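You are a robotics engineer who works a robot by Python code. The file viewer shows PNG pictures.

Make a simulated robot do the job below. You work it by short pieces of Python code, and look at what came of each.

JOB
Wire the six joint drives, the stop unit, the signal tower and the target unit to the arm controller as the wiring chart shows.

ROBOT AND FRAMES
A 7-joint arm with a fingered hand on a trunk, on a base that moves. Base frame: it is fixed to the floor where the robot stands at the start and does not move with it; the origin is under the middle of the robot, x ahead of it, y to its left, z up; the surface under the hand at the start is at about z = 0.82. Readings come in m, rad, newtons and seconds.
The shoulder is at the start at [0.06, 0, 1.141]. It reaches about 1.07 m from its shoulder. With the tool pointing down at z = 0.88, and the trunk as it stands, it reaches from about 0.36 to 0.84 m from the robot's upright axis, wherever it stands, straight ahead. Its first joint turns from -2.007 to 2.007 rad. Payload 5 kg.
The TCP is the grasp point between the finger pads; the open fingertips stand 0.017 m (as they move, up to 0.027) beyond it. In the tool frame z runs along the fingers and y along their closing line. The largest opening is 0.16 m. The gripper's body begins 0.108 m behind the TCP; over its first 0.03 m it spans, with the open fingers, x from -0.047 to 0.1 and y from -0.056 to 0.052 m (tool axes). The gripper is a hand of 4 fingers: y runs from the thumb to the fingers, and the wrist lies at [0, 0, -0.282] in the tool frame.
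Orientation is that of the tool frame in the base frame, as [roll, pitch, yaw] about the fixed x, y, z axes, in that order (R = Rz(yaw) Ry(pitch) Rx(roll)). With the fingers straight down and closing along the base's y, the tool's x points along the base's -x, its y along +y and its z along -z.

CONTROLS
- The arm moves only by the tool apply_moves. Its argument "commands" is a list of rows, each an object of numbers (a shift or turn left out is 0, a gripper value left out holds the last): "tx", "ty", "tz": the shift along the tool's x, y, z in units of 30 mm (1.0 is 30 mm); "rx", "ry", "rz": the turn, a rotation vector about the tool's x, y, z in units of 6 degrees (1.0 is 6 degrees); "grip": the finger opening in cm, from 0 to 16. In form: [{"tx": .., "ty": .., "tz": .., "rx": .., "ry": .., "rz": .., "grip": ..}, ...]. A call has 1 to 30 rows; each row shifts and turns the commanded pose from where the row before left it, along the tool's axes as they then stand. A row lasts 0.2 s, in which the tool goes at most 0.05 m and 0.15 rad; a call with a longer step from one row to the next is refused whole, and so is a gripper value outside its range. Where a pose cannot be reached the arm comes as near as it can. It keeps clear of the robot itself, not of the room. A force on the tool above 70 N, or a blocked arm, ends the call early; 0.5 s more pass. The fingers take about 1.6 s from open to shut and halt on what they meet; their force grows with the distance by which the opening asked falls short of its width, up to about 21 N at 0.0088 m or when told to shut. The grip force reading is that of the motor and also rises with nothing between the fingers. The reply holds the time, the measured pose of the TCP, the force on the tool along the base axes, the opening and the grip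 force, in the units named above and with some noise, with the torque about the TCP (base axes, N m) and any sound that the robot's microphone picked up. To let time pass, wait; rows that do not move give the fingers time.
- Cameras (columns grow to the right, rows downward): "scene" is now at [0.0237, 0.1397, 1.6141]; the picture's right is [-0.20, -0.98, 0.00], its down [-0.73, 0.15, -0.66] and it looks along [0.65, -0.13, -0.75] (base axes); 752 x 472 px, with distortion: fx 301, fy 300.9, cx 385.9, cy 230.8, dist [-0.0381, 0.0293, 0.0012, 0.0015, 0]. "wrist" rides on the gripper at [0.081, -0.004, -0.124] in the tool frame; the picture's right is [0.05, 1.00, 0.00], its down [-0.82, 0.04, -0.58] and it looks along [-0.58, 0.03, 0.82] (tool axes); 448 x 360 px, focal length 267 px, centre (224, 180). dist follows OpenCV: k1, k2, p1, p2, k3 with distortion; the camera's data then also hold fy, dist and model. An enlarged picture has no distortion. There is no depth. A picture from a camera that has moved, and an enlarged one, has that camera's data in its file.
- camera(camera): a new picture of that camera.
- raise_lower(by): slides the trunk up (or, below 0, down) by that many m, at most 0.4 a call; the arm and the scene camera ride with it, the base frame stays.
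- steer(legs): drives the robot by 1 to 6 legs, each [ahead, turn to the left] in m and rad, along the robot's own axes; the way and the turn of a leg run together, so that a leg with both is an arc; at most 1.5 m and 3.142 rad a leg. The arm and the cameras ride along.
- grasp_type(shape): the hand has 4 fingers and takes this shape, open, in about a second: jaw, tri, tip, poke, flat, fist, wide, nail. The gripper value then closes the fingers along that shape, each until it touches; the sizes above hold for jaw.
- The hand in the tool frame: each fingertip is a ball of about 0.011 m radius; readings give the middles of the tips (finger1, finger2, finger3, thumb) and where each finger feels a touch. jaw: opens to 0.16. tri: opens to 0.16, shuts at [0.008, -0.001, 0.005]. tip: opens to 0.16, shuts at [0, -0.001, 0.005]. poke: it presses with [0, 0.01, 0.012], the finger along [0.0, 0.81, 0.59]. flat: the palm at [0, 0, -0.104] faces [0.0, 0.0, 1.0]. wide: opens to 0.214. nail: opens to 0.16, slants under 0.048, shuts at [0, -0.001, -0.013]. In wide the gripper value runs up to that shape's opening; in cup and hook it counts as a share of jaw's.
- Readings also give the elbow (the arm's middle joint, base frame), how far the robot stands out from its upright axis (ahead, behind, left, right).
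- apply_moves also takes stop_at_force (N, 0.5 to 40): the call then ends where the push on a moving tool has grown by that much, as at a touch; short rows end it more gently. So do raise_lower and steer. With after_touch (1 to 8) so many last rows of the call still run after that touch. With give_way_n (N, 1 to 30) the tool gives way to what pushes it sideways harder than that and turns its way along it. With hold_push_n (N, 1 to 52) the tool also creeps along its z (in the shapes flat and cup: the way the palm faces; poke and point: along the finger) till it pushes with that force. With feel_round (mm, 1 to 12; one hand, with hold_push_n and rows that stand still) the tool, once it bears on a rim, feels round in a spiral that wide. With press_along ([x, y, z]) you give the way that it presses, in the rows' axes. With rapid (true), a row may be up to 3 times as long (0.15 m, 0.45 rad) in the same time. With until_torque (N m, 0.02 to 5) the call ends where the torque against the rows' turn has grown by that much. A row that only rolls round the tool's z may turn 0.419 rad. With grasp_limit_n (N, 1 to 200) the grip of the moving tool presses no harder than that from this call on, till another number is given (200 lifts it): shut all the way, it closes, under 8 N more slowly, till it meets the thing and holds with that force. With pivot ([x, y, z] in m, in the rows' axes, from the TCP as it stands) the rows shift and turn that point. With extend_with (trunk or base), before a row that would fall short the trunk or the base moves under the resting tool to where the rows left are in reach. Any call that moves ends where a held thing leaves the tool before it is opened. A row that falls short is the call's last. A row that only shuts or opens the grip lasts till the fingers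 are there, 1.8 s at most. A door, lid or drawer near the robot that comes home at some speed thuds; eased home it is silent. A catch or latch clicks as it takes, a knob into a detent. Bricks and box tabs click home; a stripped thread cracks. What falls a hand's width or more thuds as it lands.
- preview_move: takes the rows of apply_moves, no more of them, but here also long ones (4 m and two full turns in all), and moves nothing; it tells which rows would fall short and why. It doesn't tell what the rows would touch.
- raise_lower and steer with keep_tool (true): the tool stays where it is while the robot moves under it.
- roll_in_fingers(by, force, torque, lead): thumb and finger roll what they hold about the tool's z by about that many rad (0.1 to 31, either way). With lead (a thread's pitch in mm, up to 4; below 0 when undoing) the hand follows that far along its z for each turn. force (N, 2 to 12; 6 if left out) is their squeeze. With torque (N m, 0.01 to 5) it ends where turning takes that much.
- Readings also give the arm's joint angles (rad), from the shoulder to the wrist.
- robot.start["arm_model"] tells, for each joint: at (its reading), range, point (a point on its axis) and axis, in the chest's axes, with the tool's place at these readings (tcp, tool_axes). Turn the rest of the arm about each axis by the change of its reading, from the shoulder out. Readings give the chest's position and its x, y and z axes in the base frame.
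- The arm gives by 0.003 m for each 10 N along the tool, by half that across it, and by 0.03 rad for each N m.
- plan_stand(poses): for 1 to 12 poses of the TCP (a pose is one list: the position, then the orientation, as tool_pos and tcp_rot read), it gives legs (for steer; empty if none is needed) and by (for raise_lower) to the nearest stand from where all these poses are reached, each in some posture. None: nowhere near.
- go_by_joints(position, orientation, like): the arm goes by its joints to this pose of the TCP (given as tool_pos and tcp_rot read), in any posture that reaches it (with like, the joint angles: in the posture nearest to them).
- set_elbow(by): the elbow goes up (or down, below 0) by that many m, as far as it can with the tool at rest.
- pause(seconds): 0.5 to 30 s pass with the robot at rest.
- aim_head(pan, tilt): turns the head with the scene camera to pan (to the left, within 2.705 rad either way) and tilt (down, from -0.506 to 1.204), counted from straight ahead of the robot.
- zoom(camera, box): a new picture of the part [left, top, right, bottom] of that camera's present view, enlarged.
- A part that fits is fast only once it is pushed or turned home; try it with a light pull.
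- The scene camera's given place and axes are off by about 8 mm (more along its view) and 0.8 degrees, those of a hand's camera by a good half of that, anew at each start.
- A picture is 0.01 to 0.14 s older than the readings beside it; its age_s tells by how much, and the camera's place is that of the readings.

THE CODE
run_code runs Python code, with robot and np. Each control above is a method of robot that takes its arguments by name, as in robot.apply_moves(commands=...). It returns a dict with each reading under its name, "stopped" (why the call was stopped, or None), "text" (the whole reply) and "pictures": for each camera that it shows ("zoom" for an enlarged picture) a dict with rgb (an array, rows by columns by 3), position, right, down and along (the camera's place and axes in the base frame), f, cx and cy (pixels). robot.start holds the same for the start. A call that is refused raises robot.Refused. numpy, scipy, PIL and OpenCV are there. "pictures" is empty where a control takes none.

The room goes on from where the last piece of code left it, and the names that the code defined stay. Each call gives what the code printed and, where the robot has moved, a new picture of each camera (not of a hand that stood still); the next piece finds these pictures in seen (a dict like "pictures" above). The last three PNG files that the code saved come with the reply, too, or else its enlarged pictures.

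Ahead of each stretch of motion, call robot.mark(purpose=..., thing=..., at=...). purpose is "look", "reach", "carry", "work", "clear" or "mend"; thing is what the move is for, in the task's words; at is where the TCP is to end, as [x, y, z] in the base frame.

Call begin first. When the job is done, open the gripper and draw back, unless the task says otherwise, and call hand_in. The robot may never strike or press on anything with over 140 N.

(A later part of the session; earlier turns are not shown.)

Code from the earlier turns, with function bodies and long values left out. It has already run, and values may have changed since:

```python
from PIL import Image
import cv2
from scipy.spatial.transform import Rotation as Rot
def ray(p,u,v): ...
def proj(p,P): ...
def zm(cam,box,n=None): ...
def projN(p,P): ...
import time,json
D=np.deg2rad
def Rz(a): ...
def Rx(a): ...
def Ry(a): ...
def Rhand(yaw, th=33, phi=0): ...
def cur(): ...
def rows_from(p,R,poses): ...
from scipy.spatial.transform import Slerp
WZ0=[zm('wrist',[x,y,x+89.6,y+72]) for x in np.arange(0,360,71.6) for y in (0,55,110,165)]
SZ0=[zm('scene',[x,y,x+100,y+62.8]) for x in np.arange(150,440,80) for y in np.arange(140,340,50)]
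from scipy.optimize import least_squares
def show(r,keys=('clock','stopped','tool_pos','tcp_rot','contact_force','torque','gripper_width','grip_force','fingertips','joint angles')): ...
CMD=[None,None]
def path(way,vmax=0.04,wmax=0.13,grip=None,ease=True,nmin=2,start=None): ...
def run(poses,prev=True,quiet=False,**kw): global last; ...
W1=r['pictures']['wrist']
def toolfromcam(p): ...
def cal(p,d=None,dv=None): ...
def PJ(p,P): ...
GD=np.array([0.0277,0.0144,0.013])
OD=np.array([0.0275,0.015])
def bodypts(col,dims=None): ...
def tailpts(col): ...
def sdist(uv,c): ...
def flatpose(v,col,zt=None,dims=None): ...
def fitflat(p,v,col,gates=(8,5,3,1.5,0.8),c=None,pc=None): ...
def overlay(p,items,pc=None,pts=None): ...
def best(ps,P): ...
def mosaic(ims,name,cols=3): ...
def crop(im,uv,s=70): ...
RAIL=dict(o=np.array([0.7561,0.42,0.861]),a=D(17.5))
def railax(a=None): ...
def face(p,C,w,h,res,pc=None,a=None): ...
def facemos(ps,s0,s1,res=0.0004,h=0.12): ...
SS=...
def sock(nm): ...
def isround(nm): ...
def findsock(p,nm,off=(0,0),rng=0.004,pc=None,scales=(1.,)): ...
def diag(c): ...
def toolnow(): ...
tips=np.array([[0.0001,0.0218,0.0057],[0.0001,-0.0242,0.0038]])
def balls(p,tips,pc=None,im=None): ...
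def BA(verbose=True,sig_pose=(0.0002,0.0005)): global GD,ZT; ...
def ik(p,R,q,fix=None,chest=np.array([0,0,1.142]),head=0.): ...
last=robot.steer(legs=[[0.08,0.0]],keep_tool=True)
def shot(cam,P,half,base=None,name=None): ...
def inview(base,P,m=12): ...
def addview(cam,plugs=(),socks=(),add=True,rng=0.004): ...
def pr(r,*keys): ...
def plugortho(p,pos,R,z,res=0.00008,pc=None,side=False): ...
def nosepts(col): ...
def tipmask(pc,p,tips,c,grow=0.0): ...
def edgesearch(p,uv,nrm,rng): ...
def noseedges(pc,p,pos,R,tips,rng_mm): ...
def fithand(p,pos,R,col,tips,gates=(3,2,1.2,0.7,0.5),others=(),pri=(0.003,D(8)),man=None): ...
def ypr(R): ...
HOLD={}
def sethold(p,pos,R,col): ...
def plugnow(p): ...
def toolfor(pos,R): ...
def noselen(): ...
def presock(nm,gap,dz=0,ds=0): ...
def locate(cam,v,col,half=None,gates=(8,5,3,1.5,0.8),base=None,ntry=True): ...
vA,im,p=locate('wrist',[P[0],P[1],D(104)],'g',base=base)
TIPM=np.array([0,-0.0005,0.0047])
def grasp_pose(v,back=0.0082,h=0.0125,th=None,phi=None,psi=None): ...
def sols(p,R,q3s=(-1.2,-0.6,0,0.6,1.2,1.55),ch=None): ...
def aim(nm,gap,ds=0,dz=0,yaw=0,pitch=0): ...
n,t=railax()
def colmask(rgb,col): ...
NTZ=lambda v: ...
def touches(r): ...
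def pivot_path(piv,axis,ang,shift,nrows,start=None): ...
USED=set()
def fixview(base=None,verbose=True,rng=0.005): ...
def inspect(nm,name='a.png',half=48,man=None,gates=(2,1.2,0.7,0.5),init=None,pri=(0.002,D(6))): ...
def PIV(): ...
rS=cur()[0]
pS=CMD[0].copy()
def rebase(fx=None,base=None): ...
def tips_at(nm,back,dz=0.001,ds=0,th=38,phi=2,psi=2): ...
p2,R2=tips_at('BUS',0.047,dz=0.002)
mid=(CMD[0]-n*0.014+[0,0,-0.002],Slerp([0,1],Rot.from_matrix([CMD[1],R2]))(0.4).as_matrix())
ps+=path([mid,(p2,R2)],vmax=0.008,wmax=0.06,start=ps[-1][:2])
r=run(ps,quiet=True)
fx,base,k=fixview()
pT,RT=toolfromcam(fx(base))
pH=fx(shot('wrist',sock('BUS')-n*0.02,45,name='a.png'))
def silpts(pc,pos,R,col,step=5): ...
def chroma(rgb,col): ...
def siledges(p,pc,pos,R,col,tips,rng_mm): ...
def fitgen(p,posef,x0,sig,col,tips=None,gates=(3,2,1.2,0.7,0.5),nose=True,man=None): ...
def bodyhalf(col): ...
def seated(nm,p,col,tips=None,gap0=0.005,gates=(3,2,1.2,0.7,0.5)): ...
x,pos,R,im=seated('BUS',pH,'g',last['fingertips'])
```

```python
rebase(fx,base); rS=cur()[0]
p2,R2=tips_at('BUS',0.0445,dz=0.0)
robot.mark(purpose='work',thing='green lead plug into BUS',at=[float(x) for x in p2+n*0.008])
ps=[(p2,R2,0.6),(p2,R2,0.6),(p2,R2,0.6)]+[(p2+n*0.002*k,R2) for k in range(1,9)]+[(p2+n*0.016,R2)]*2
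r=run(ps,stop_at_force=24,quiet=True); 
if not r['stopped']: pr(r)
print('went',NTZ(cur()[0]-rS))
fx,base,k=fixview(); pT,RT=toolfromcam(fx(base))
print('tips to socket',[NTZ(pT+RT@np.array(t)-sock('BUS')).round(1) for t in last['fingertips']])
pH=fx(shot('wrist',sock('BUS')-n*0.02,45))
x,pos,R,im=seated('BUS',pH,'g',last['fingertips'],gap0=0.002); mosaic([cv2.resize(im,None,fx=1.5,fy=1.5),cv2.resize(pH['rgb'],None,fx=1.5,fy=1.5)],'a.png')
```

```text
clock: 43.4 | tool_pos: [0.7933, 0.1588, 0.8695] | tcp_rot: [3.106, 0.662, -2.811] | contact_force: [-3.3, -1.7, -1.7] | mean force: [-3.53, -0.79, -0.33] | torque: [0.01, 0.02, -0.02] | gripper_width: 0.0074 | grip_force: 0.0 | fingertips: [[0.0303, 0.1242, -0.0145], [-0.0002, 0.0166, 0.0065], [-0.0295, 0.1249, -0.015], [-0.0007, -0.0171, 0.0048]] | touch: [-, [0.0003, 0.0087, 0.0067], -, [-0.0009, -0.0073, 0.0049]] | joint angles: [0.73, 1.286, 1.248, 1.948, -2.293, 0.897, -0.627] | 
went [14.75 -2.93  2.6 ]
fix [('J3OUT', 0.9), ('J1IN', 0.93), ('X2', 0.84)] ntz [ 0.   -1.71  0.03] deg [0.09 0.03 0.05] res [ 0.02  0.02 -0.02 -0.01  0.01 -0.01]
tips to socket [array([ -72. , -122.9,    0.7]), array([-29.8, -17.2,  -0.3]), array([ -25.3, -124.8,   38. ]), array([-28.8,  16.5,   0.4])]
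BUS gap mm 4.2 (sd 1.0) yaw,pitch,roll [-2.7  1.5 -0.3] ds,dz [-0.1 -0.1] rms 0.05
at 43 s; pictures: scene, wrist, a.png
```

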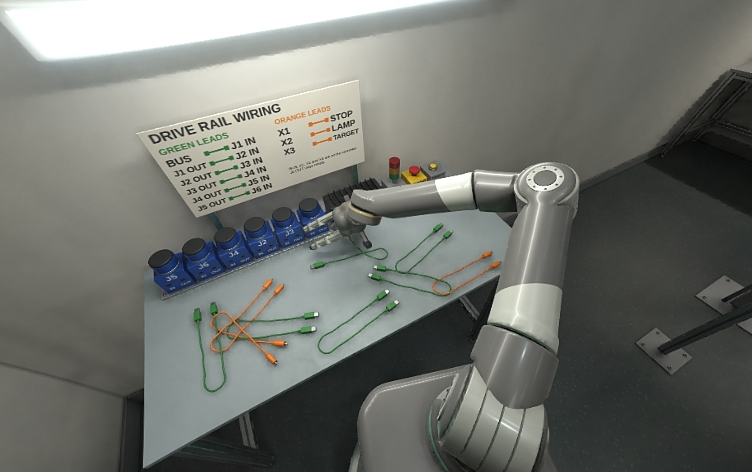

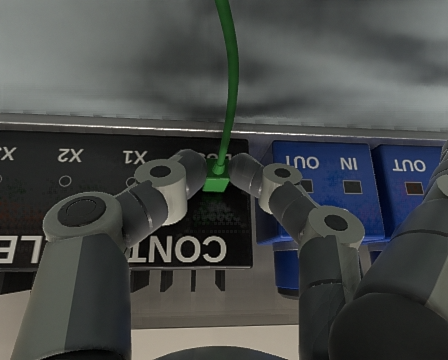

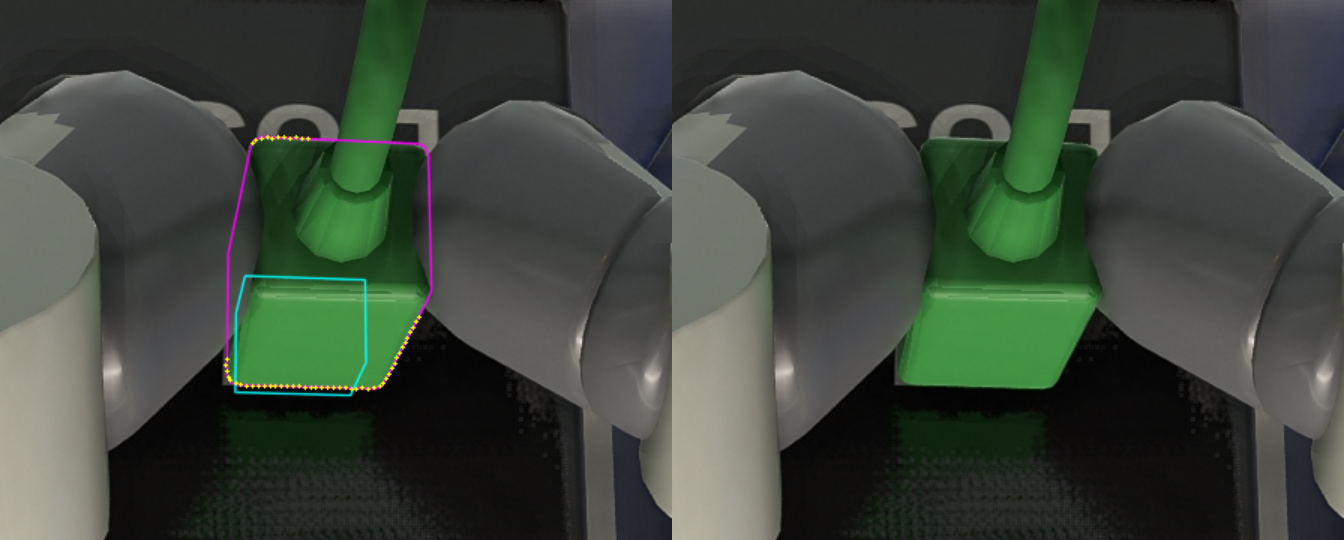

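```python
rebase(fx,base); rS=cur()[0]
p2,R2=tips_at('BUS',0.0272,dz=0.0,ds=0.0003,th=46,psi=4.5)
p2=p2-n*0.001
ps=path([(p2,R2)],vmax=0.004,wmax=0.06)+[(p2,R2,0.0)]
r=run(ps,grasp_limit_n=200,quiet=True); pr(r)
ps=[(p2+n*0.002*k,R2) for k in range(1,7)]+[(p2+n*0.012,R2)]*2
r=run(ps,stop_at_force=26,quiet=True,prev=False)
if not r['stopped']: pr(r)
print('went',NTZ(cur()[0]-rS))
fx,base,k=fixview(); pT,RT=toolfromcam(fx(base))
print('tips to socket',[NTZ(pT+RT@np.array(t)-sock('BUS')).round(1) for t in last['fingertips']])
pH=fx(shot('wrist',sock('BUS')-n*0.02,45))
x,pos,R,im=seated('BUS',pH,'g',last['fingertips'],gap0=0.002); mosaic([cv2.resize(im,None,fx=1.5,fy=1.5),cv2.resize(pH['rgb'],None,fx=1.5,fy=1.5)],'a.png')
```

```text
clock: 45.6 | tool_pos: [0.7957, 0.1592, 0.8698] | tcp_rot: [3.118, 0.801, -2.757] | contact_force: [-2.1, -1.3, 0.7] | torque: [0.01, -0.06, 0.0] | gripper_width: 0.0051 | grip_force: 21.0 | fingertips: [[0.0305, 0.1103, -0.0044], [-0.0004, 0.0119, 0.0063], [-0.0302, 0.111, -0.0038], [0.0, -0.0143, 0.0034]] | touch: [-, [0.0004, 0.0083, 0.0052], -, [0.0008, -0.0064, 0.0041]] | joint angles: [0.794, 1.356, 1.243, 2.016, -2.56, 0.845, -0.504] | 
clock: 47.4 | tool_pos: [0.8023, 0.1603, 0.8696] | tcp_rot: [3.115, 0.795, -2.758] | contact_force: [-12.9, -6.1, 0.5] | mean force: [-13.24, -6.57, 0.08] | torque: [-0.02, 0.02, 0.04] | gripper_width: 0.0055 | grip_force: 21.0 | fingertips: [[0.03, 0.0944, 0.0047], [0.0004, 0.0111, 0.0043], [-0.03, 0.0992, 0.0035], [-0.0001, -0.0127, 0.0033]] | touch: [-, [-0.0003, 0.0078, 0.0046], -, [-0.0005, -0.0069, 0.004]] | joint angles: [0.777, 1.354, 1.239, 1.986, -2.534, 0.833, -0.517] | heard: snap | 
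went [9.04 1.25 0.1 ]
fix [('J1IN', 0.91), ('J1OUT', 0.82), ('X2', 0.82)] ntz [-0.61 -1.49 -0.42] deg [0.15 0.05 0.  ] res [-0.01  0.01  0.02  0.02 -0.   -0.04]
tips to socket [array([-51. , -92.3, -19.4]), array([-22.3, -11. ,   0.2]), array([ -10.6, -100.2,   24.5]), array([-20.2,  12.7,   0.8])]
BUS gap mm -1.1 (sd 1.8) yaw,pitch,roll [ 0.3  0.9 -2. ] ds,dz [0. 0.] rms 0.03
at 47 s; pictures: scene, wrist, a.png
```

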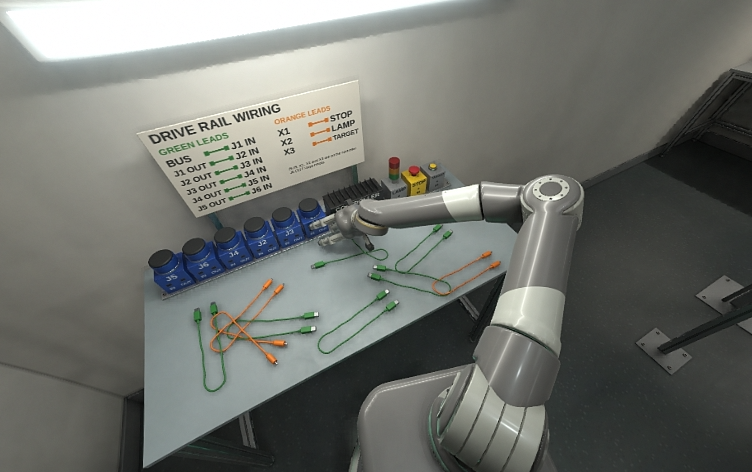

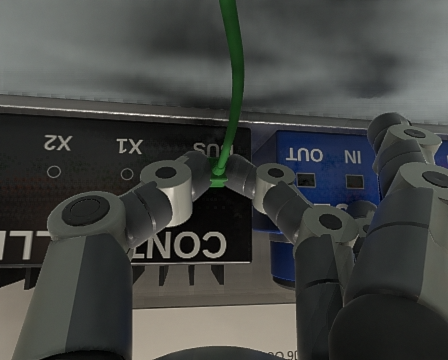

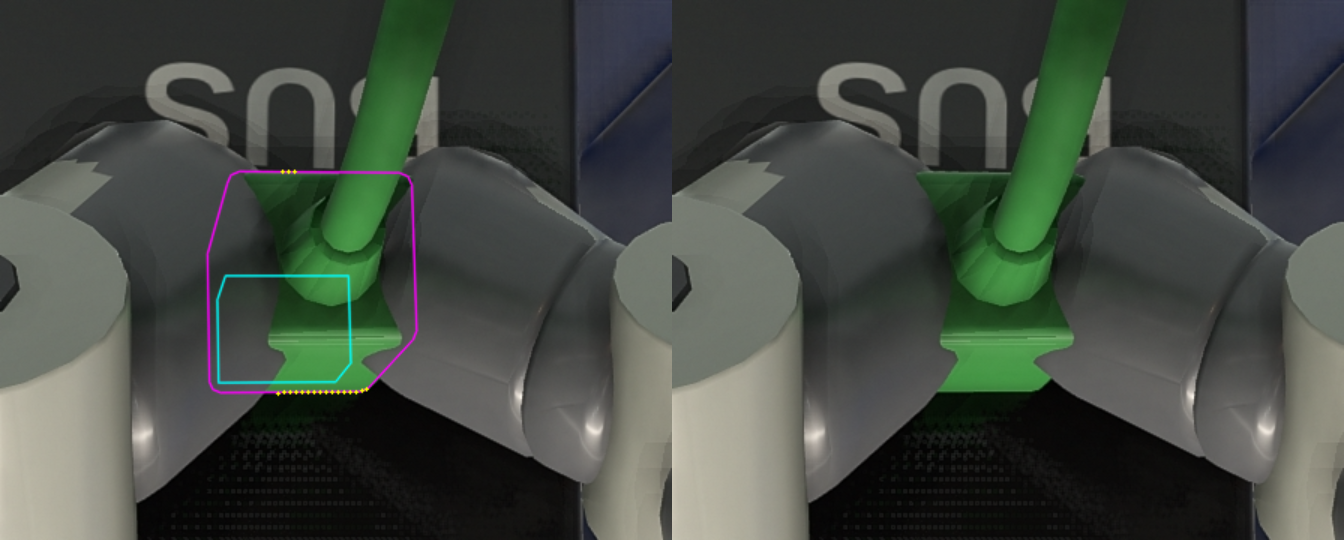

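```python
rS=cur()[0]; p3=CMD[0].copy(); R3=CMD[1].copy()
r=run([(p3-n*0.0035,R3),(p3-n*0.007,R3),(p3-n*0.007,R3),(p3-n*0.007,R3),(p3-n*0.007,R3)],quiet=True,prev=False); pr(r); print('went',NTZ(cur()[0]-rS))
fx,base,k=fixview(); pT,RT=toolfromcam(fx(base))
print('tips to socket',[NTZ(pT+RT@np.array(t)-sock('BUS')).round(1) for t in last['fingertips']])
vA2,im,p=locate('scene',vA,'g'); Image.fromarray(im).save('a.png')
```

```text
clock: 48.5 | tool_pos: [0.8008, 0.1602, 0.8704] | tcp_rot: [3.116, 0.802, -2.755] | contact_force: [2.6, -0.6, 1.0] | mean force: [1.01, -1.2, 0.19] | torque: [-0.04, 0.0, -0.01] | gripper_width: 0.0052 | grip_force: 20.8 | fingertips: [[0.03, 0.0944, 0.0047], [0.0005, 0.0107, 0.0061], [-0.03, 0.0992, 0.0035], [0.0001, -0.0141, 0.0028]] | touch: [-, [0.0, 0.0079, 0.005], -, [-0.0003, -0.0075, 0.0044]] | joint angles: [0.787, 1.374, 1.248, 1.995, -2.559, 0.848, -0.527] | 
went [-1.46 -0.35  0.8 ]
fix [('J1IN', 0.91), ('J1OUT', 0.81), ('X2', 0.84)] ntz [ 0.37 -2.19  1.28] deg [ 0.16  0.02 -0.01] res [-0.04  0.02  0.06  0.02 -0.   -0.03]
tips to socket [array([-51.8, -92.3, -19.6]), array([-21.8, -10.9,  -1. ]), array([ -11.7, -100.4,   24.6]), array([-21.4,  14. ,   1. ])]
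scene at [0.6741 0.2563] yaw 99.0 n 173 rms 0.15
at 49 s; pictures: scene, wrist, a.png
```

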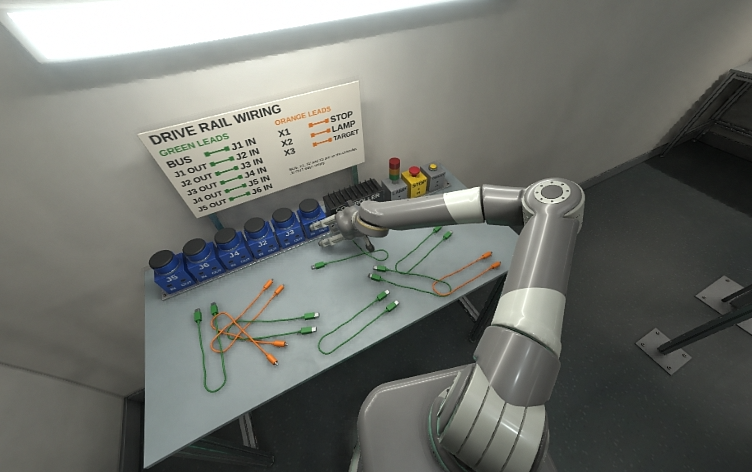

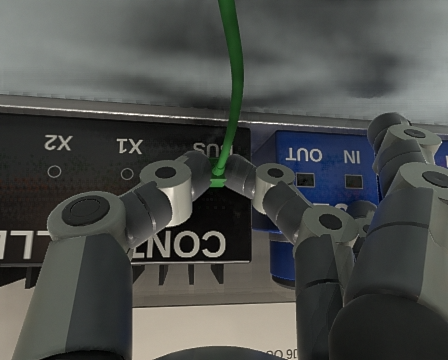

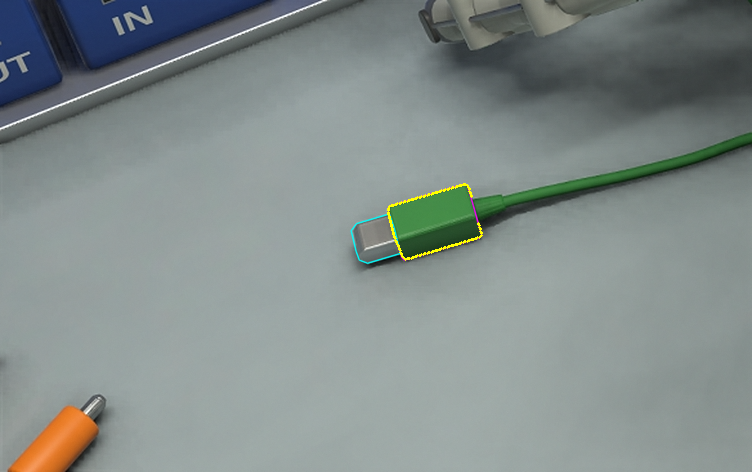

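```python
rS=cur()[0]; p3=CMD[0].copy()
r=run([(p3-n*0.0018,R3)]*4,quiet=True,prev=False); pr(r); print('went',NTZ(cur()[0]-rS))
def toolpt(p,u,v,x):
    pc=cal(p); pT,RT=toolfromcam(p); o,d=ray(pc,u,v); o=RT.T@(o-pT); d=RT.T@d; return (o+d*(x-o[0])/d[0])*1000
for nm,uv in dict(thumbK=(148,172),thumbK2=(66,214),fingK=(291,174),fingK2=(346,225)).items(): print(nm,[toolpt(W1,*uv,x).round(1) for x in (0.011,0.014)])
print('open 24: tips',tips*1000)
for nm,uv in dict(thumbK=(166,174),thumbK2=(79,209),fingK=(275,175),fingK2=(326,222)).items(): print('squeezed',nm,[toolpt(W1,*uv,x).round(1) for x in (0.011,0.014)])
zm('wrist',[120,130,340,260],'a.png');
```

```text
clock: 49.4 | tool_pos: [0.8005, 0.1601, 0.8703] | tcp_rot: [3.118, 0.801, -2.756] | contact_force: [4.9, 1.6, 0.9] | mean force: [5.48, 1.03, 0.63] | torque: [0.03, -0.02, -0.01] | gripper_width: 0.0051 | grip_force: 21.4 | fingertips: [[0.03, 0.0944, 0.0047], [0.0005, 0.0107, 0.0061], [-0.03, 0.0992, 0.0035], [0.0001, -0.0141, 0.0028]] | touch: [-, [0.0007, 0.0068, 0.0056], -, [-0.0002, -0.0073, 0.0044]] | joint angles: [0.789, 1.374, 1.248, 1.998, -2.562, 0.848, -0.524] | 
went [-0.32  0.01 -0.1 ]
thumbK [array([ 11. , -35.2, -15.4]), array([ 14. , -33.9, -19.8])]
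thumbK2 [array([ 11. , -61. , -48.2]), array([ 14. , -58.7, -51.4])]
fingK [array([ 11. ,  39.4, -12.1]), array([ 14. ,  37.8, -16.7])]
fingK2 [array([ 11. ,  54.5, -49.6]), array([ 14. ,  52.3, -52.7])]
open 24: tips [[  0.1  21.8   5.7]
 [  0.1 -24.2   3.8]]
squeezed thumbK [array([ 11. , -25.9, -16.6]), array([ 14. , -24.9, -21. ])]
squeezed thumbK2 [array([ 11. , -57.2, -45. ]), array([ 14. , -55. , -48.3])]
squeezed fingK [array([ 11. ,  30.5, -13.6]), array([ 14. ,  29.3, -18.2])]
squeezed fingK2 [array([ 11. ,  46.4, -48.1]), array([ 14. ,  44.6, -51.3])]
at 49 s; pictures: scene, wrist, a.png
```

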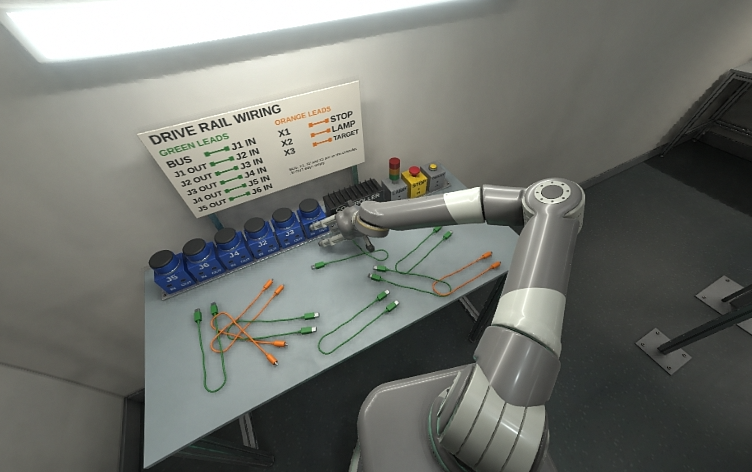

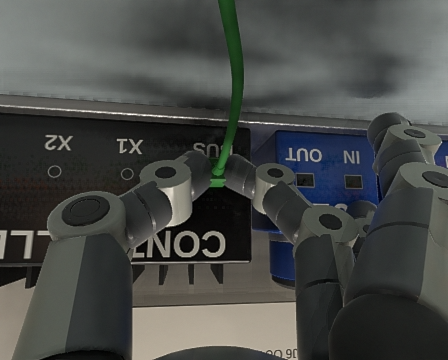

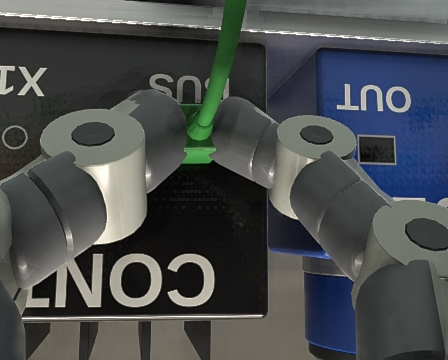

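```python
USED.add('BUS')
TH,PHI,PSI=36,1.4,5.5
def tiltR(R0,R1,s): return Slerp([0,1],Rot.from_matrix([R0,R1]))(s).as_matrix()
def leave_and_reach(nm,pg,Rg,thing,vias=(),hover=0.022,opening=2.1,tight=False,zfly=0.925,vmax=0.04,wmax=0.125):
    """let go of the plug in socket nm, draw back and fly to above the next grasp"""
    n,t=railax(); p0,R0=CMD[0].copy(),CMD[1].copy()
    pa=p0-n*0.012+[0,0,0.020]
    robot.mark(purpose='clear',thing='plug in '+nm,at=[float(x) for x in pa])
    g=1.3 if tight else opening
    head=[(p0+n*0.001,R0,g),(p0+n*0.001,R0,g),(p0-n*0.003+[0,0,0.004],R0,g),(p0-n*0.008+[0,0,0.012],R0,g)]
    ph=pg+[0,0,hover]
    pb=p0-n*0.035; pb[2]=zfly-0.012
    way=[(pb,tiltR(R0,Rg,0.08))]+list(vias)
    pc_=ph+[0,0,0.025]; way+=[(pc_,Rg),(ph,Rg)]
    body=path(way,vmax=vmax,wmax=wmax,start=head[-1][:2],grip=(opening,opening,0,1))
    allp=head+body
    for i in range(0,len(allp),30):
        pass
    chk=allp[::2]+[allp[-1],(pg,Rg)] if len(allp)>28 else allp+[(pg,Rg)]
    tx=robot.preview_move(commands=rows_from(p0,R0,chk[:30]))['text']
    if not tx.startswith('every row'): print(tx); raise RuntimeError('reach')
    run(head,quiet=True,prev=False)
    robot.mark(purpose='reach',thing=thing,at=[float(x) for x in pg])
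    r=run(body,quiet=True,prev=False); show(r,('clock','stopped','tool_pos','contact_force','gripper_width','joint angles')); return r
def hover_look(v,col,name='a.png',gates=(5,3,2,1.2,0.7,0.5),sig=(0.004,0.004,0.0012,D(4))):
    base=robot.camera(camera='wrist')['pictures']['wrist']; P=flatpose(v,col)[0]; p=shot('wrist',P,52,base)
    v1,cc,rms=fitflat(p,v,col,(6,4,2.5))
    def posef(x): return np.array([x[0],x[1],P[2]+x[2]]),Rz(x[3])
    x,pos,R,im,sd,rms=fitgen(p,posef,[v1[0],v1[1],0,v[2]],sig,col,last['fingertips'],gates[1:])
    print('plug',x[:2],'shift mm',((x[:2]-v[:2])*1000).round(1),'dz mm %.1f'%(x[2]*1000),'yaw %.1f (was %.1f)'%(np.degrees(x[3]),np.degrees(v[2])),'rms %.2f'%rms,'sd',(sd[:3]*1000).round(1))
    Image.fromarray(cv2.resize(im,None,fx=1.5,fy=1.5)).save(name)
    return np.array([x[0],x[1],x[3]]),x[2]
rebase(); CMD[0]=CMD[0]-n*0.002
pg,Rg=grasp_pose(vA2,h=0.014,psi=4.5)
r=leave_and_reach('BUS',pg,Rg,'green lead plug',vias=[(np.array([0.71,0.21,0.915]),tiltR(CMD[1],Rg,0.6))])
vH,dzH=hover_look(vA2,'g')
```

```text
clock 55.3 | stopped None | tool_pos [0.6761, 0.2456, 0.8619] | contact_force [0.3, -0.2, -0.4] | gripper_width 0.0229 | joint angles [0.656, 1.468, 1.34, 1.632, -1.206, 1.164, -2.993]
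plug [0.6739 0.256 ] shift mm [-0.2 -0.3] dz mm -1.1 yaw 98.5 (was 99.0) rms 0.08 sd [0.2 0.5 0.3]
at 55 s; pictures: scene, wrist, a.png
```

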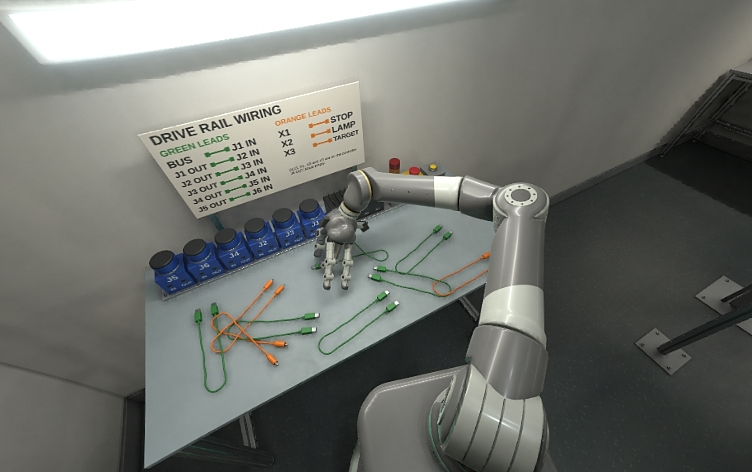

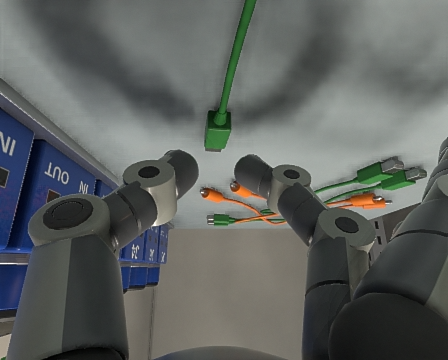

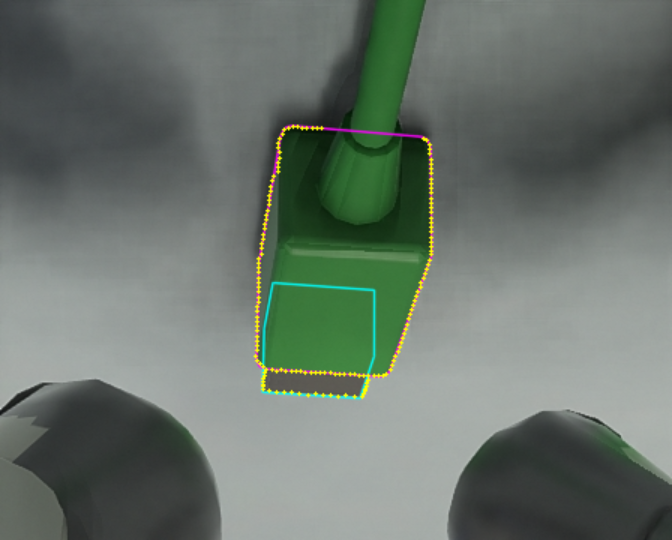

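```python
def pick_close(v,dz,col,h=0.0135,limit=12,cmd=0.4,**kw):
    rebase(); pg,Rg=grasp_pose(v,h=h+dz,**kw); p0=CMD[0].copy(); R0=CMD[1].copy(); up=np.array([0,0,1.]); H=p0[2]-pg[2]
    ps=[(pg+up*H*0.8+(p0-pg-up*H)*0.3,tiltR(R0,Rg,0.7)),(pg+up*H*0.45,Rg),(pg+up*H*0.15,Rg),(pg,Rg),(pg,Rg),(pg,Rg,cmd)]
    r=run(ps,grasp_limit_n=limit,quiet=True); pr(r)
    base=robot.camera(camera='wrist')['pictures']['wrist']; pT,RT=toolfromcam(base)
    pos0,R0=flatpose(v,col); pos0=pos0+[0,0,dz]
    p=shot('wrist',pT+RT@np.array([0,0,0.01]),45,base)
    pos,R,im=fit6(p,pos0,R0,col,sig=(0.002,0.002,0.0015,D(3),D(2),D(3)))
    sethold(p,pos,R,col)
    print('ypr',ypr(R).round(1),'tips in plug frame',[(R.T@(pT+RT@np.array(t)-pos)*1000).round(1) for t in last['fingertips']])
    Image.fromarray(cv2.resize(im,None,fx=1.5,fy=1.5)).save('a.png'); return r
def fit6(p,pos0,R0,col,sig=(0.002,0.002,0.002,D(6),D(6),D(6)),gates=(2.5,1.5,1.0,0.7,0.5),man=None,nose=True):
    posef=lambda x:(pos0+R0@x[:3],R0@Rot.from_rotvec(x[3:]).as_matrix())
    x,pos,R,im,sd,rms=fitgen(p,posef,np.zeros(6),sig,col,last['fingertips'],gates,man=man,nose=nose)
    print('fit6 shift',(x[:3]*1000).round(1),np.degrees(x[3:]).round(1),'sd',(sd[:3]*1000).round(1),np.degrees(sd[3:]).round(1),'rms %.2f'%rms)
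    return pos,R,im
r=pick_close(vH,dzH,'g',psi=4.5)
```

```text
clock: 57.6 | tool_pos: [0.6753, 0.2435, 0.84] | tcp_rot: [3.125, 0.621, -1.341] | contact_force: [2.2, 0.6, 4.8] | mean force: [1.64, 0.53, 5.15] | torque: [-0.03, -0.08, 0.01] | gripper_width: 0.0116 | grip_force: 12.0 | fingertips: [[0.0302, 0.1139, -0.0063], [0.0002, 0.0134, 0.0049], [-0.0293, 0.1139, -0.0071], [-0.0001, -0.0188, 0.0046]] | touch: [[0.0364, 0.1139, 0.0012], [0.0007, 0.0055, 0.0059], -, [0.0033, -0.0126, 0.01]] | joint angles: [0.653, 1.482, 1.309, 1.641, -1.225, 1.117, -2.971] | 
fit6 shift [-1.  -0.5  2.3] [2.9 0.6 2.7] sd [0.7 0.1 0.3] [0.6 0.3 0.3] rms 0.05
ypr [101.2  -0.6   2.9] tips in plug frame [array([-43.6, 113.8,  -5.2]), array([-8.5, 15.1,  7.2]), array([  3.9, 117.2,  30.5]), array([ -7. , -17. ,   8.8])]
at 58 s; pictures: scene, wrist, a.png
```

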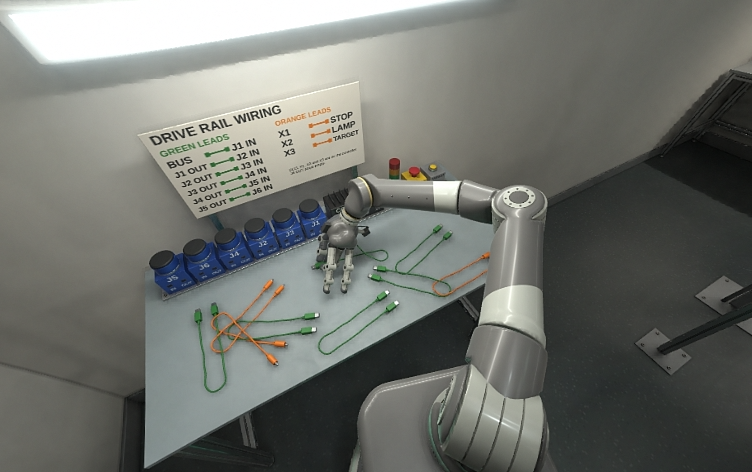

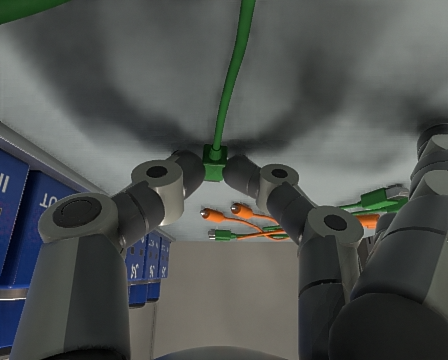

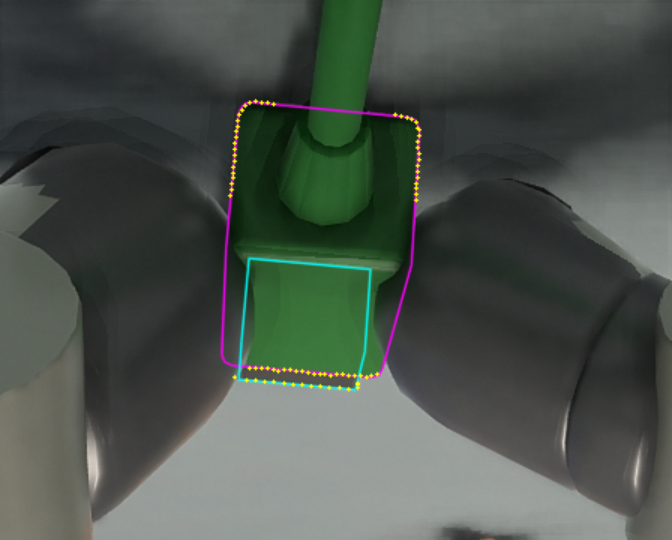

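```python
def drawsock(im,p,nm):
    n,t=railax(); pc=cal(p); C=sock(nm); a=np.linspace(0,2*np.pi,25)
    fr=[C+t*0.0038*np.cos(x)+[0,0,0.0038*np.sin(x)] for x in a] if isround(nm) else [C+t*sx*0.0069+[0,0,sz*0.00485] for sx,sz in((1,1),(1,-1),(-1,-1),(-1,1))]
    cv2.polylines(im,[((PJ(pc,np.array(fr))-0.5)*16).astype('i4')],True,(255,0,0),1,cv2.LINE_AA,4)
FX=[None,None]
def inspect(nm,name='a.png',half=46,man=None,sig=(0.0012,0.0015,0.0015,D(5),D(5),D(4)),gates=(2.5,1.5,1.0,0.7,0.5),init=None,store=True,nose=True):
    fx,base,k=fixview(); FX[:]=fx,base; b2=fx(base); pT,RT=toolfromcam(b2); pos0,R0=plugnow(b2); col=HOLD['col']
    if init is not None:
        c=pT+RT@PIV(); l=R0.T@(pos0-c); R0=init; pos0=c+R0@l
    pH=fx(shot('wrist',(2*pos0+sock(nm))/3,half,base))
    pos,R,im=fit6(pH,pos0,R0,col,sig,gates,man,nose); tip=pos+R[:,0]*noselen()
    print('ypr',(ypr(R)-[np.degrees(RAIL['a']),0,0]).round(1),'tip-sock n,t,z',NTZ(tip-sock(nm)))
    print('tips in plug frame',[(R.T@(pT+RT@np.array(t)-pos)*1000).round(1) for t in last['fingertips']],'f3 to face',NTZ(pT+RT@np.array(last['fingertips'][2])-sock(nm))[0])
    drawsock(im,pH,nm); mosaic([cv2.resize(im,None,fx=1.5,fy=1.5),cv2.resize(pH['rgb'],None,fx=1.5,fy=1.5)],name,2)
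    if store: sethold(pH,pos,R,col)
    return pH,pos,R
def carry(nm,vias,thing,lift=0.03,gap=0.010,vmax=0.035,wmax=0.12,yaw=1.0,dz=0.002,**kw):
    n,t=railax(); rebase(); CMD[0]=CMD[0]-[0,0,0.001]; p0,R0=CMD[0].copy(),CMD[1].copy()
    p1,R1=aim(nm,gap,yaw=yaw,dz=dz)
    way=[(p0+[0,0,lift],R0)]+[(np.array(p),tiltR(R0,R1,s) if np.isscalar(s) else s) for p,s in vias]+[(p1-n*0.022+[0,0,0.008],R1),(p1,R1)]
    ps=path(way,vmax=vmax,wmax=wmax)
    chk=ps if len(ps)<=29 else ps[1::2]
    tx=robot.preview_move(commands=rows_from(p0,R0,chk[:29]+[(p1+n*0.03,R1)]))['text']
    if not tx.startswith('every row'): print(tx); raise RuntimeError('reach')
    robot.mark(purpose='carry',thing=thing+' to '+nm,at=[float(x) for x in p1])
    r=run(ps,quiet=True,prev=False,**kw)
    if not r['stopped']: pr(r)
    return r
r=carry('J1IN',[([0.695,0.245,0.892],0.45)],'green lead plug')
if not r['stopped']: pH,pos,R=inspect('J1IN')
```

```text
clock: 61.3 | tool_pos: [0.7457, 0.2561, 0.8775] | tcp_rot: [-3.1, 0.62, -2.748] | contact_force: [0.1, 0.7, -0.3] | torque: [-0.02, -0.02, 0.04] | gripper_width: 0.0106 | grip_force: 5.5 | fingertips: [[0.0297, 0.096, 0.0044], [-0.0001, 0.0147, 0.0057], [-0.0311, 0.0953, 0.0041], [-0.0005, -0.0188, 0.0043]] | touch: [-, [0.0009, 0.007, 0.0071], -, [0.0013, -0.0083, 0.0067]] | joint angles: [0.429, 1.077, 1.11, 1.974, -2.234, 0.916, -0.368] | 
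fix [('J2OUT', 0.85), ('J3IN', 0.83)] ntz [-0.11 -0.21  0.88] deg [ 0.08  0.   -0.01] res [ 0.    0.06 -0.   -0.06]
fit6 shift [-0.7  0.3 -0.7] [-3.3 -0.7 -1.1] sd [0.7 0.1 0.3] [0.6 0.3 0.3] rms 0.08
ypr [ 0.2  0.2 -3.1] tip-sock n,t,z [-12.46  -1.8   -0.66]
tips in plug frame [array([-37.4,  95.4,  -6.2]), array([-7.3, 15.5,  8.3]), array([11.9, 97. , 29.4]), array([ -5.7, -18. ,   9. ])] f3 to face -28.36
at 61 s; pictures: scene, wrist, a.png
```

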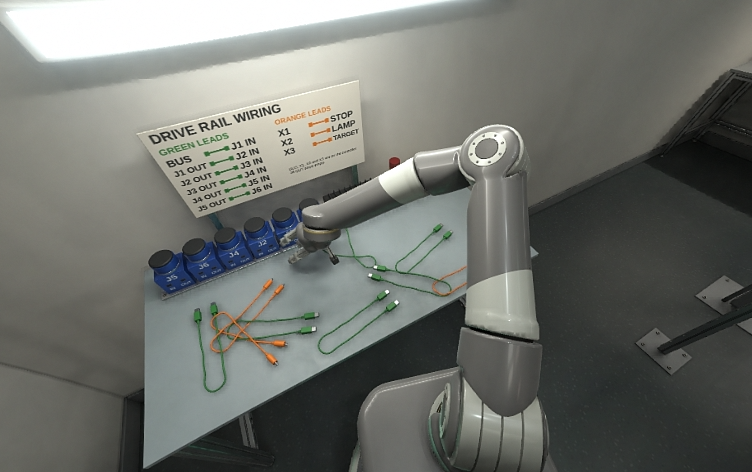

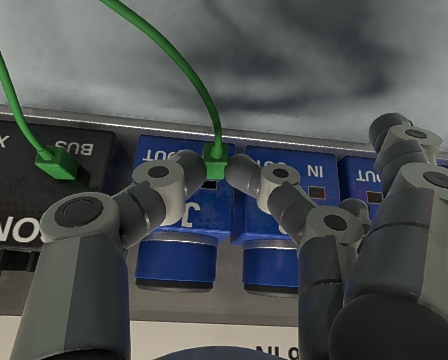

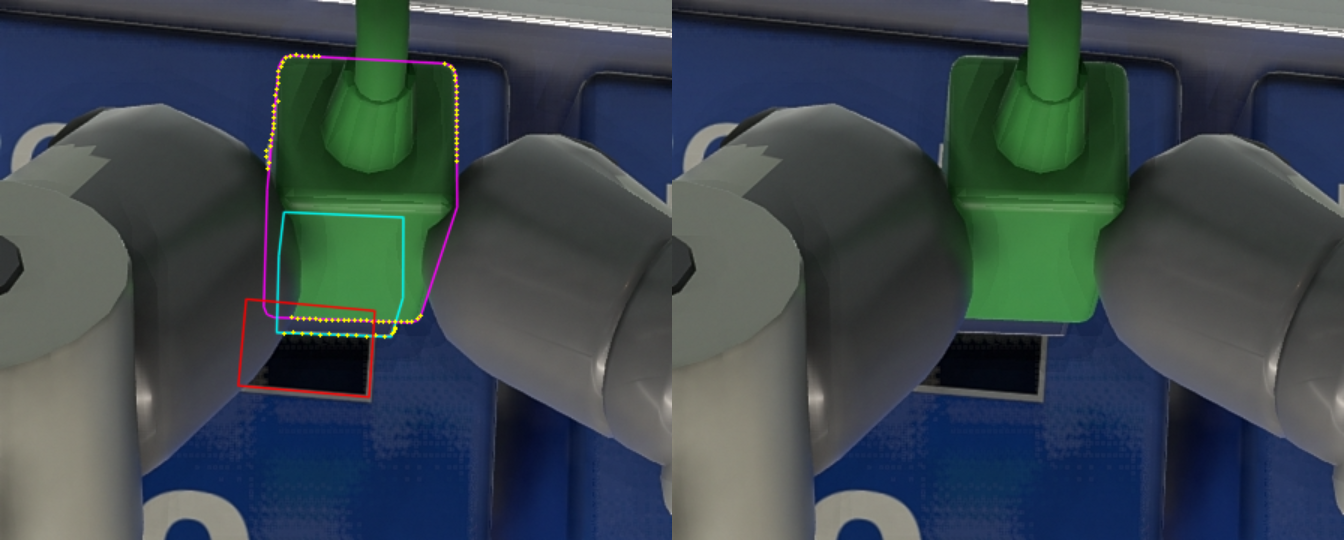

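```python
def stage1(nm,depth=0.008,yaw=1.8,ds=0,dz=0,stop=4.5,pitch=0):
    n,t=railax(); rebase(*FX); p0=CMD[0].copy(); R0=CMD[1].copy()
    p1,R1=aim(nm,0.003,ds=ds,dz=dz,yaw=yaw,pitch=pitch)
    robot.mark(purpose='work',thing='plug into '+nm,at=[float(x) for x in p1+n*(0.003+depth)])
    d=p1-p0; lat=d-n*(d@n); k=int(np.ceil((0.003+depth)/0.003))
    ps=[(p0+lat*0.7+n*(d@n)*0.35,tiltR(R0,R1,0.6)),(p0+lat+n*(d@n)*0.7,R1),(p1,R1)]+[(p1+n*(0.003+depth)*i/k,R1) for i in range(1,k+1)]
    r=run(ps,stop_at_force=stop,quiet=True)
    if not r['stopped']: pr(r)
    return r
def look_in(nm,gap0=0.006,name='a.png',col=None,gates=(3,2,1.2,0.7,0.5)):
    col=col or HOLD['col']; n,t=railax(); USED.add(nm); fx,base,k=fixview(); FX[:]=fx,base; pT,RT=toolfromcam(fx(base))
    print('tips to socket',[NTZ(pT+RT@np.array(t)-sock(nm)).round(1) for t in last['fingertips']])
    pH=fx(shot('wrist',sock(nm)-n*0.02,45,base))
    x,pos,R,im=seated(nm,pH,col,last['fingertips'],gap0=gap0,gates=gates); mosaic([cv2.resize(im,None,fx=1.5,fy=1.5),cv2.resize(pH['rgb'],None,fx=1.5,fy=1.5)],name)
    pos0,R0=plugnow(fx(base)); print('by the hold: gap',round(-(pos0+R0[:,0]*bodyhalf(col)-sock(nm))@n*1000,1),'tip',NTZ(pos0+R0[:,0]*noselen()-sock(nm)))
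    return x,pos,R
r=stage1('J1IN',dz=0.0002)
x,pos,R=look_in('J1IN')
```

```text
clock: 63.4
tool_pos: [0.7644, 0.2583, 0.8794]
tcp_rot: [3.121, 0.626, -2.762]
contact_force: [2.4, 1.3, 0.5]
torque: [0.0, -0.05, 0.01]
gripper_width: 0.0104
grip_force: 9.9
shape: tip
fingertips: [[0.0307, 0.0954, 0.0046], [0.0, 0.0142, 0.0056], [-0.0311, 0.0953, 0.0041], [-0.0005, -0.0188, 0.0043]]
touch: [-, [0.0008, 0.0065, 0.0061], -, [0.0025, -0.0075, 0.0075]]
joint angles: [0.456, 1.107, 1.119, 1.923, -2.18, 0.834, -0.424]
elbow: [0.4707, -0.1224, 1.3026]
joints allow a turn about the tool's z of: [3.665, -4.189]
trunk travel left (down, up): [-0.752, 0.238]
robot x, y, heading: [0.0777, -0.0023, -0.001]
stands out: [0.714, 0.302, 0.373, 0.345]
chest position: [0.0788, -0.0001, 1.1416]
chest axes: [[1.0, 0.0, -0.0003], [0.0, 1.0, -0.0002], [0.0003, 0.0002, 1.0]]
head pan, tilt: [-0.201, 0.846]
stopped in row 7: the force on the tool changed by as much as was asked; the commanded pose now lies on the row's line, as far along as the tool got
fix [('J3IN', 0.92)] ntz [-0.75 -2.02  1.01] deg [ 0.03 -0.01  0.05] res [0.01 0.  ]
tips to socket [array([-62.2, -92.6,  -7.3]), array([-29.7, -13.7,   8.6]), array([-12.7, -96.3,  29.5]), array([-27.1,  19.2,   9.3])]
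J1IN gap mm 6.9 (sd 1.1) yaw,pitch,roll [1.9 1.6 0.3] ds,dz [0.2 0.3] rms 0.05
by the hold: gap 8.1 tip [5.47 0.34 0.56]
at 63 s; pictures: scene, wrist, a.png
```

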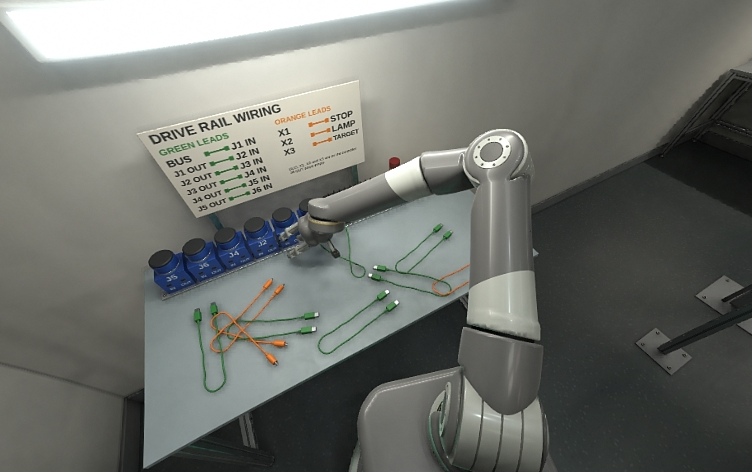

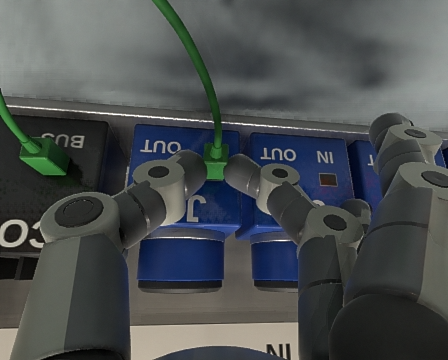

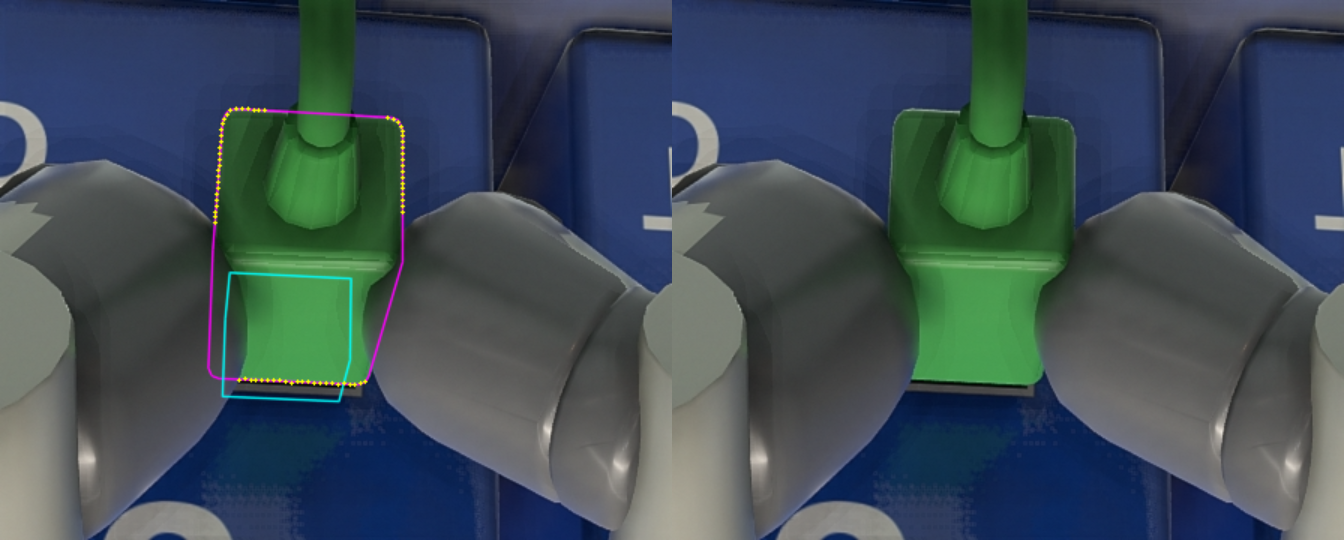

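```python
RES=0.0002; S0_,S1_=-0.30,0.73; ZTOP,ZBOT=0.06,-0.035
def facemap(p,s0,s1,z0,z1,pc=None):
    pc=pc or cal(p); n,t=railax(); ss=s0+RES*np.arange(int(round((s1-s0)/RES))+1); zz=z1-RES*np.arange(int(round((z1-z0)/RES))+1)
    P=RAIL['o']+ss[None,:,None]*t+zz[:,None,None]*np.array([0,0,1.]); u,v=projN(pc,P); h,w=p['rgb'].shape[:2]
    g=p['rgb'][...,:2].astype('f4').mean(-1)
    return cv2.remap(g,(u-0.5).astype('f4'),(v-0.5).astype('f4'),cv2.INTER_CUBIC),np.minimum(np.minimum(u,w-u),np.minimum(v,h-v))
units=[(SS[j+'IN']-0.016,SS[j+'OUT']+0.017) for j in ('J5','J6','J4','J2','J3','J1')]+[(0.258,0.444)]+[(SS[k]-0.031,SS[k]+0.031) for k in('LAMP','STOP','TARGET')]
PATCH=[]; HP=0.007
for ui,(a,b) in enumerate(units):
    for zc in ((-0.020,0.0235) if ui!=6 else (-0.020,0.043)):
        for sc in np.linspace(a+HP,b-HP,max(2,int(round((b-a-2*HP)/0.008))+1)):
            C=RAIL['o']+railax()[1]*sc+[0,0,zc]
            p,m=best(WZ0 if (ui==7 and zc>0) else SZ0,C)
            g,mm_=facemap(p,sc-HP,sc+HP,zc-HP,zc+HP)
            if mm_.min()<1: continue
            gb=cv2.GaussianBlur(g,(0,0),2); gy,gx=np.gradient(gb); ev=np.linalg.eigvalsh([[np.mean(gx*gx),np.mean(gx*gy)],[np.mean(gx*gy),np.mean(gy*gy)]])
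            if ev[0]>1.2 and g.std()>10: PATCH.append((sc,zc,g))
print(len(PATCH))
def fixview(base=None,verbose=True,rng=0.005):
    base=base or robot.camera(camera='wrist')['pictures']['wrist']; obs=[]; n,t=railax(); pcb=cal(base)
    cand=[]
    for sc,zc,g in PATCH:
        C=RAIL['o']+t*sc+[0,0,zc]
        if inview(base,C,12) and np.linalg.norm(C-pcb['position'])<0.33: cand.append((C,sc,zc,g))
    socks=[nm for nm in SS if nm not in USED and inview(base,sock(nm),14) and np.linalg.norm(sock(nm)-pcb['position'])<0.33]
    uv=np.array([proj(pcb,c[0]) for c in cand]+[proj(pcb,sock(nm)) for nm in socks]).reshape(-1,2); tiles={}
    def tile(u,v):
        key=(int(np.clip(round((u-75)/75),0,4)),int(np.clip(round((v-60)/60),0,4)))
        if key not in tiles: x=min(key[0]*75,298.); y=key[1]*60; tiles[key]=zm('wrist',[x,y,x+150,y+120])
        return tiles[key]
    for (C,sc,zc,g),q in zip(cand,uv):
        p=tile(*q); G,m=facemap(p,sc-HP-rng,sc+HP+rng,zc-HP-rng,zc+HP+rng); G=cv2.GaussianBlur(G,(0,0),1.0)
        cc=cv2.matchTemplate(G,g,cv2.TM_CCOEFF_NORMED); _,mx,_,(j,i)=cv2.minMaxLoc(cc)
        if mx<0.9 or not(0<i<cc.shape[0]-1 and 0<j<cc.shape[1]-1) or m[i:i+g.shape[0],j:j+g.shape[1]].min()<0: continue
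        dj=0.5*(cc[i,j-1]-cc[i,j+1])/(cc[i,j-1]-2*mx+cc[i,j+1]); di=0.5*(cc[i-1,j]-cc[i+1,j])/(cc[i-1,j]-2*mx+cc[i+1,j])
        P=C+t*((j+dj)*RES-rng)-np.array([0,0,(i+di)*RES-rng]); obs.append((C,p,proj(cal(p),P),0.3))
    k0=len(obs)
    for nm,q in zip(socks,uv[len(cand):]):
        p=tile(*q); q2,P,mx,im=findsock(p,nm,rng=rng)
        if mx>0.78: obs.append((sock(nm),p,q2,0.15))
    def app(p,x):
        q=dict(p); Rr=Rot.from_rotvec(x[3:]).as_matrix(); q['position']=np.array(p['position'])+x[:3]
        for k in('right','down','along'): q[k]=Rr@np.array(p[k])
        return q
    def f(x):
        r=[x/np.r_[[0.002]*3,[0.003]*3]]; pcs={}
        for C,p,q,sg in obs:
            if id(p) not in pcs: pcs[id(p)]=cal(app(p,x))
            pc=pcs[id(p)]; mm=pc['f']/((C-pc['position'])@pc['along'])/1000; r.append((proj(pc,C)-q)/mm/sg)
        return np.concatenate(r)
    s=least_squares(f,np.zeros(6),x_scale=0.001,loss='soft_l1',f_scale=1.5)
    if verbose:
        e=s.fun[6:].reshape(-1,2)*np.array([o[3] for o in obs]).reshape(-1,1)
        print('fix: %d labels %d sockets'%(k0,len(obs)-k0),'ntz',NTZ(s.x[:3]),'deg',np.degrees(s.x[3:]).round(2),'rms',np.sqrt((e**2).mean(0)).round(2) if len(obs) else None,'sock res',e[k0:].round(2).tolist())
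    return (lambda p:app(p,s.x)),base,len(obs)
t0=time.time(); x,pos,R=look_in('J1IN'); print(time.time()-t0)
```

```text
139
fix: 14 labels 1 sockets ntz [-0.87 -2.01  1.26] deg [0.07 0.03 0.05] rms [0.11 0.1 ] sock res [[-0.15, -0.23]]
tips to socket [array([-62.4, -92.7,  -7. ]), array([-29.8, -13.8,   8.8]), array([-12.9, -96.4,  29.8]), array([-27.3,  19.1,   9.5])]
J1IN gap mm 7.2 (sd 1.2) yaw,pitch,roll [2.  1.4 0.5] ds,dz [0.1 0.6] rms 0.06
by the hold: gap 8.3 tip [5.33 0.28 0.78]
11.621038675308228
at 63 s; pictures: a.png
```

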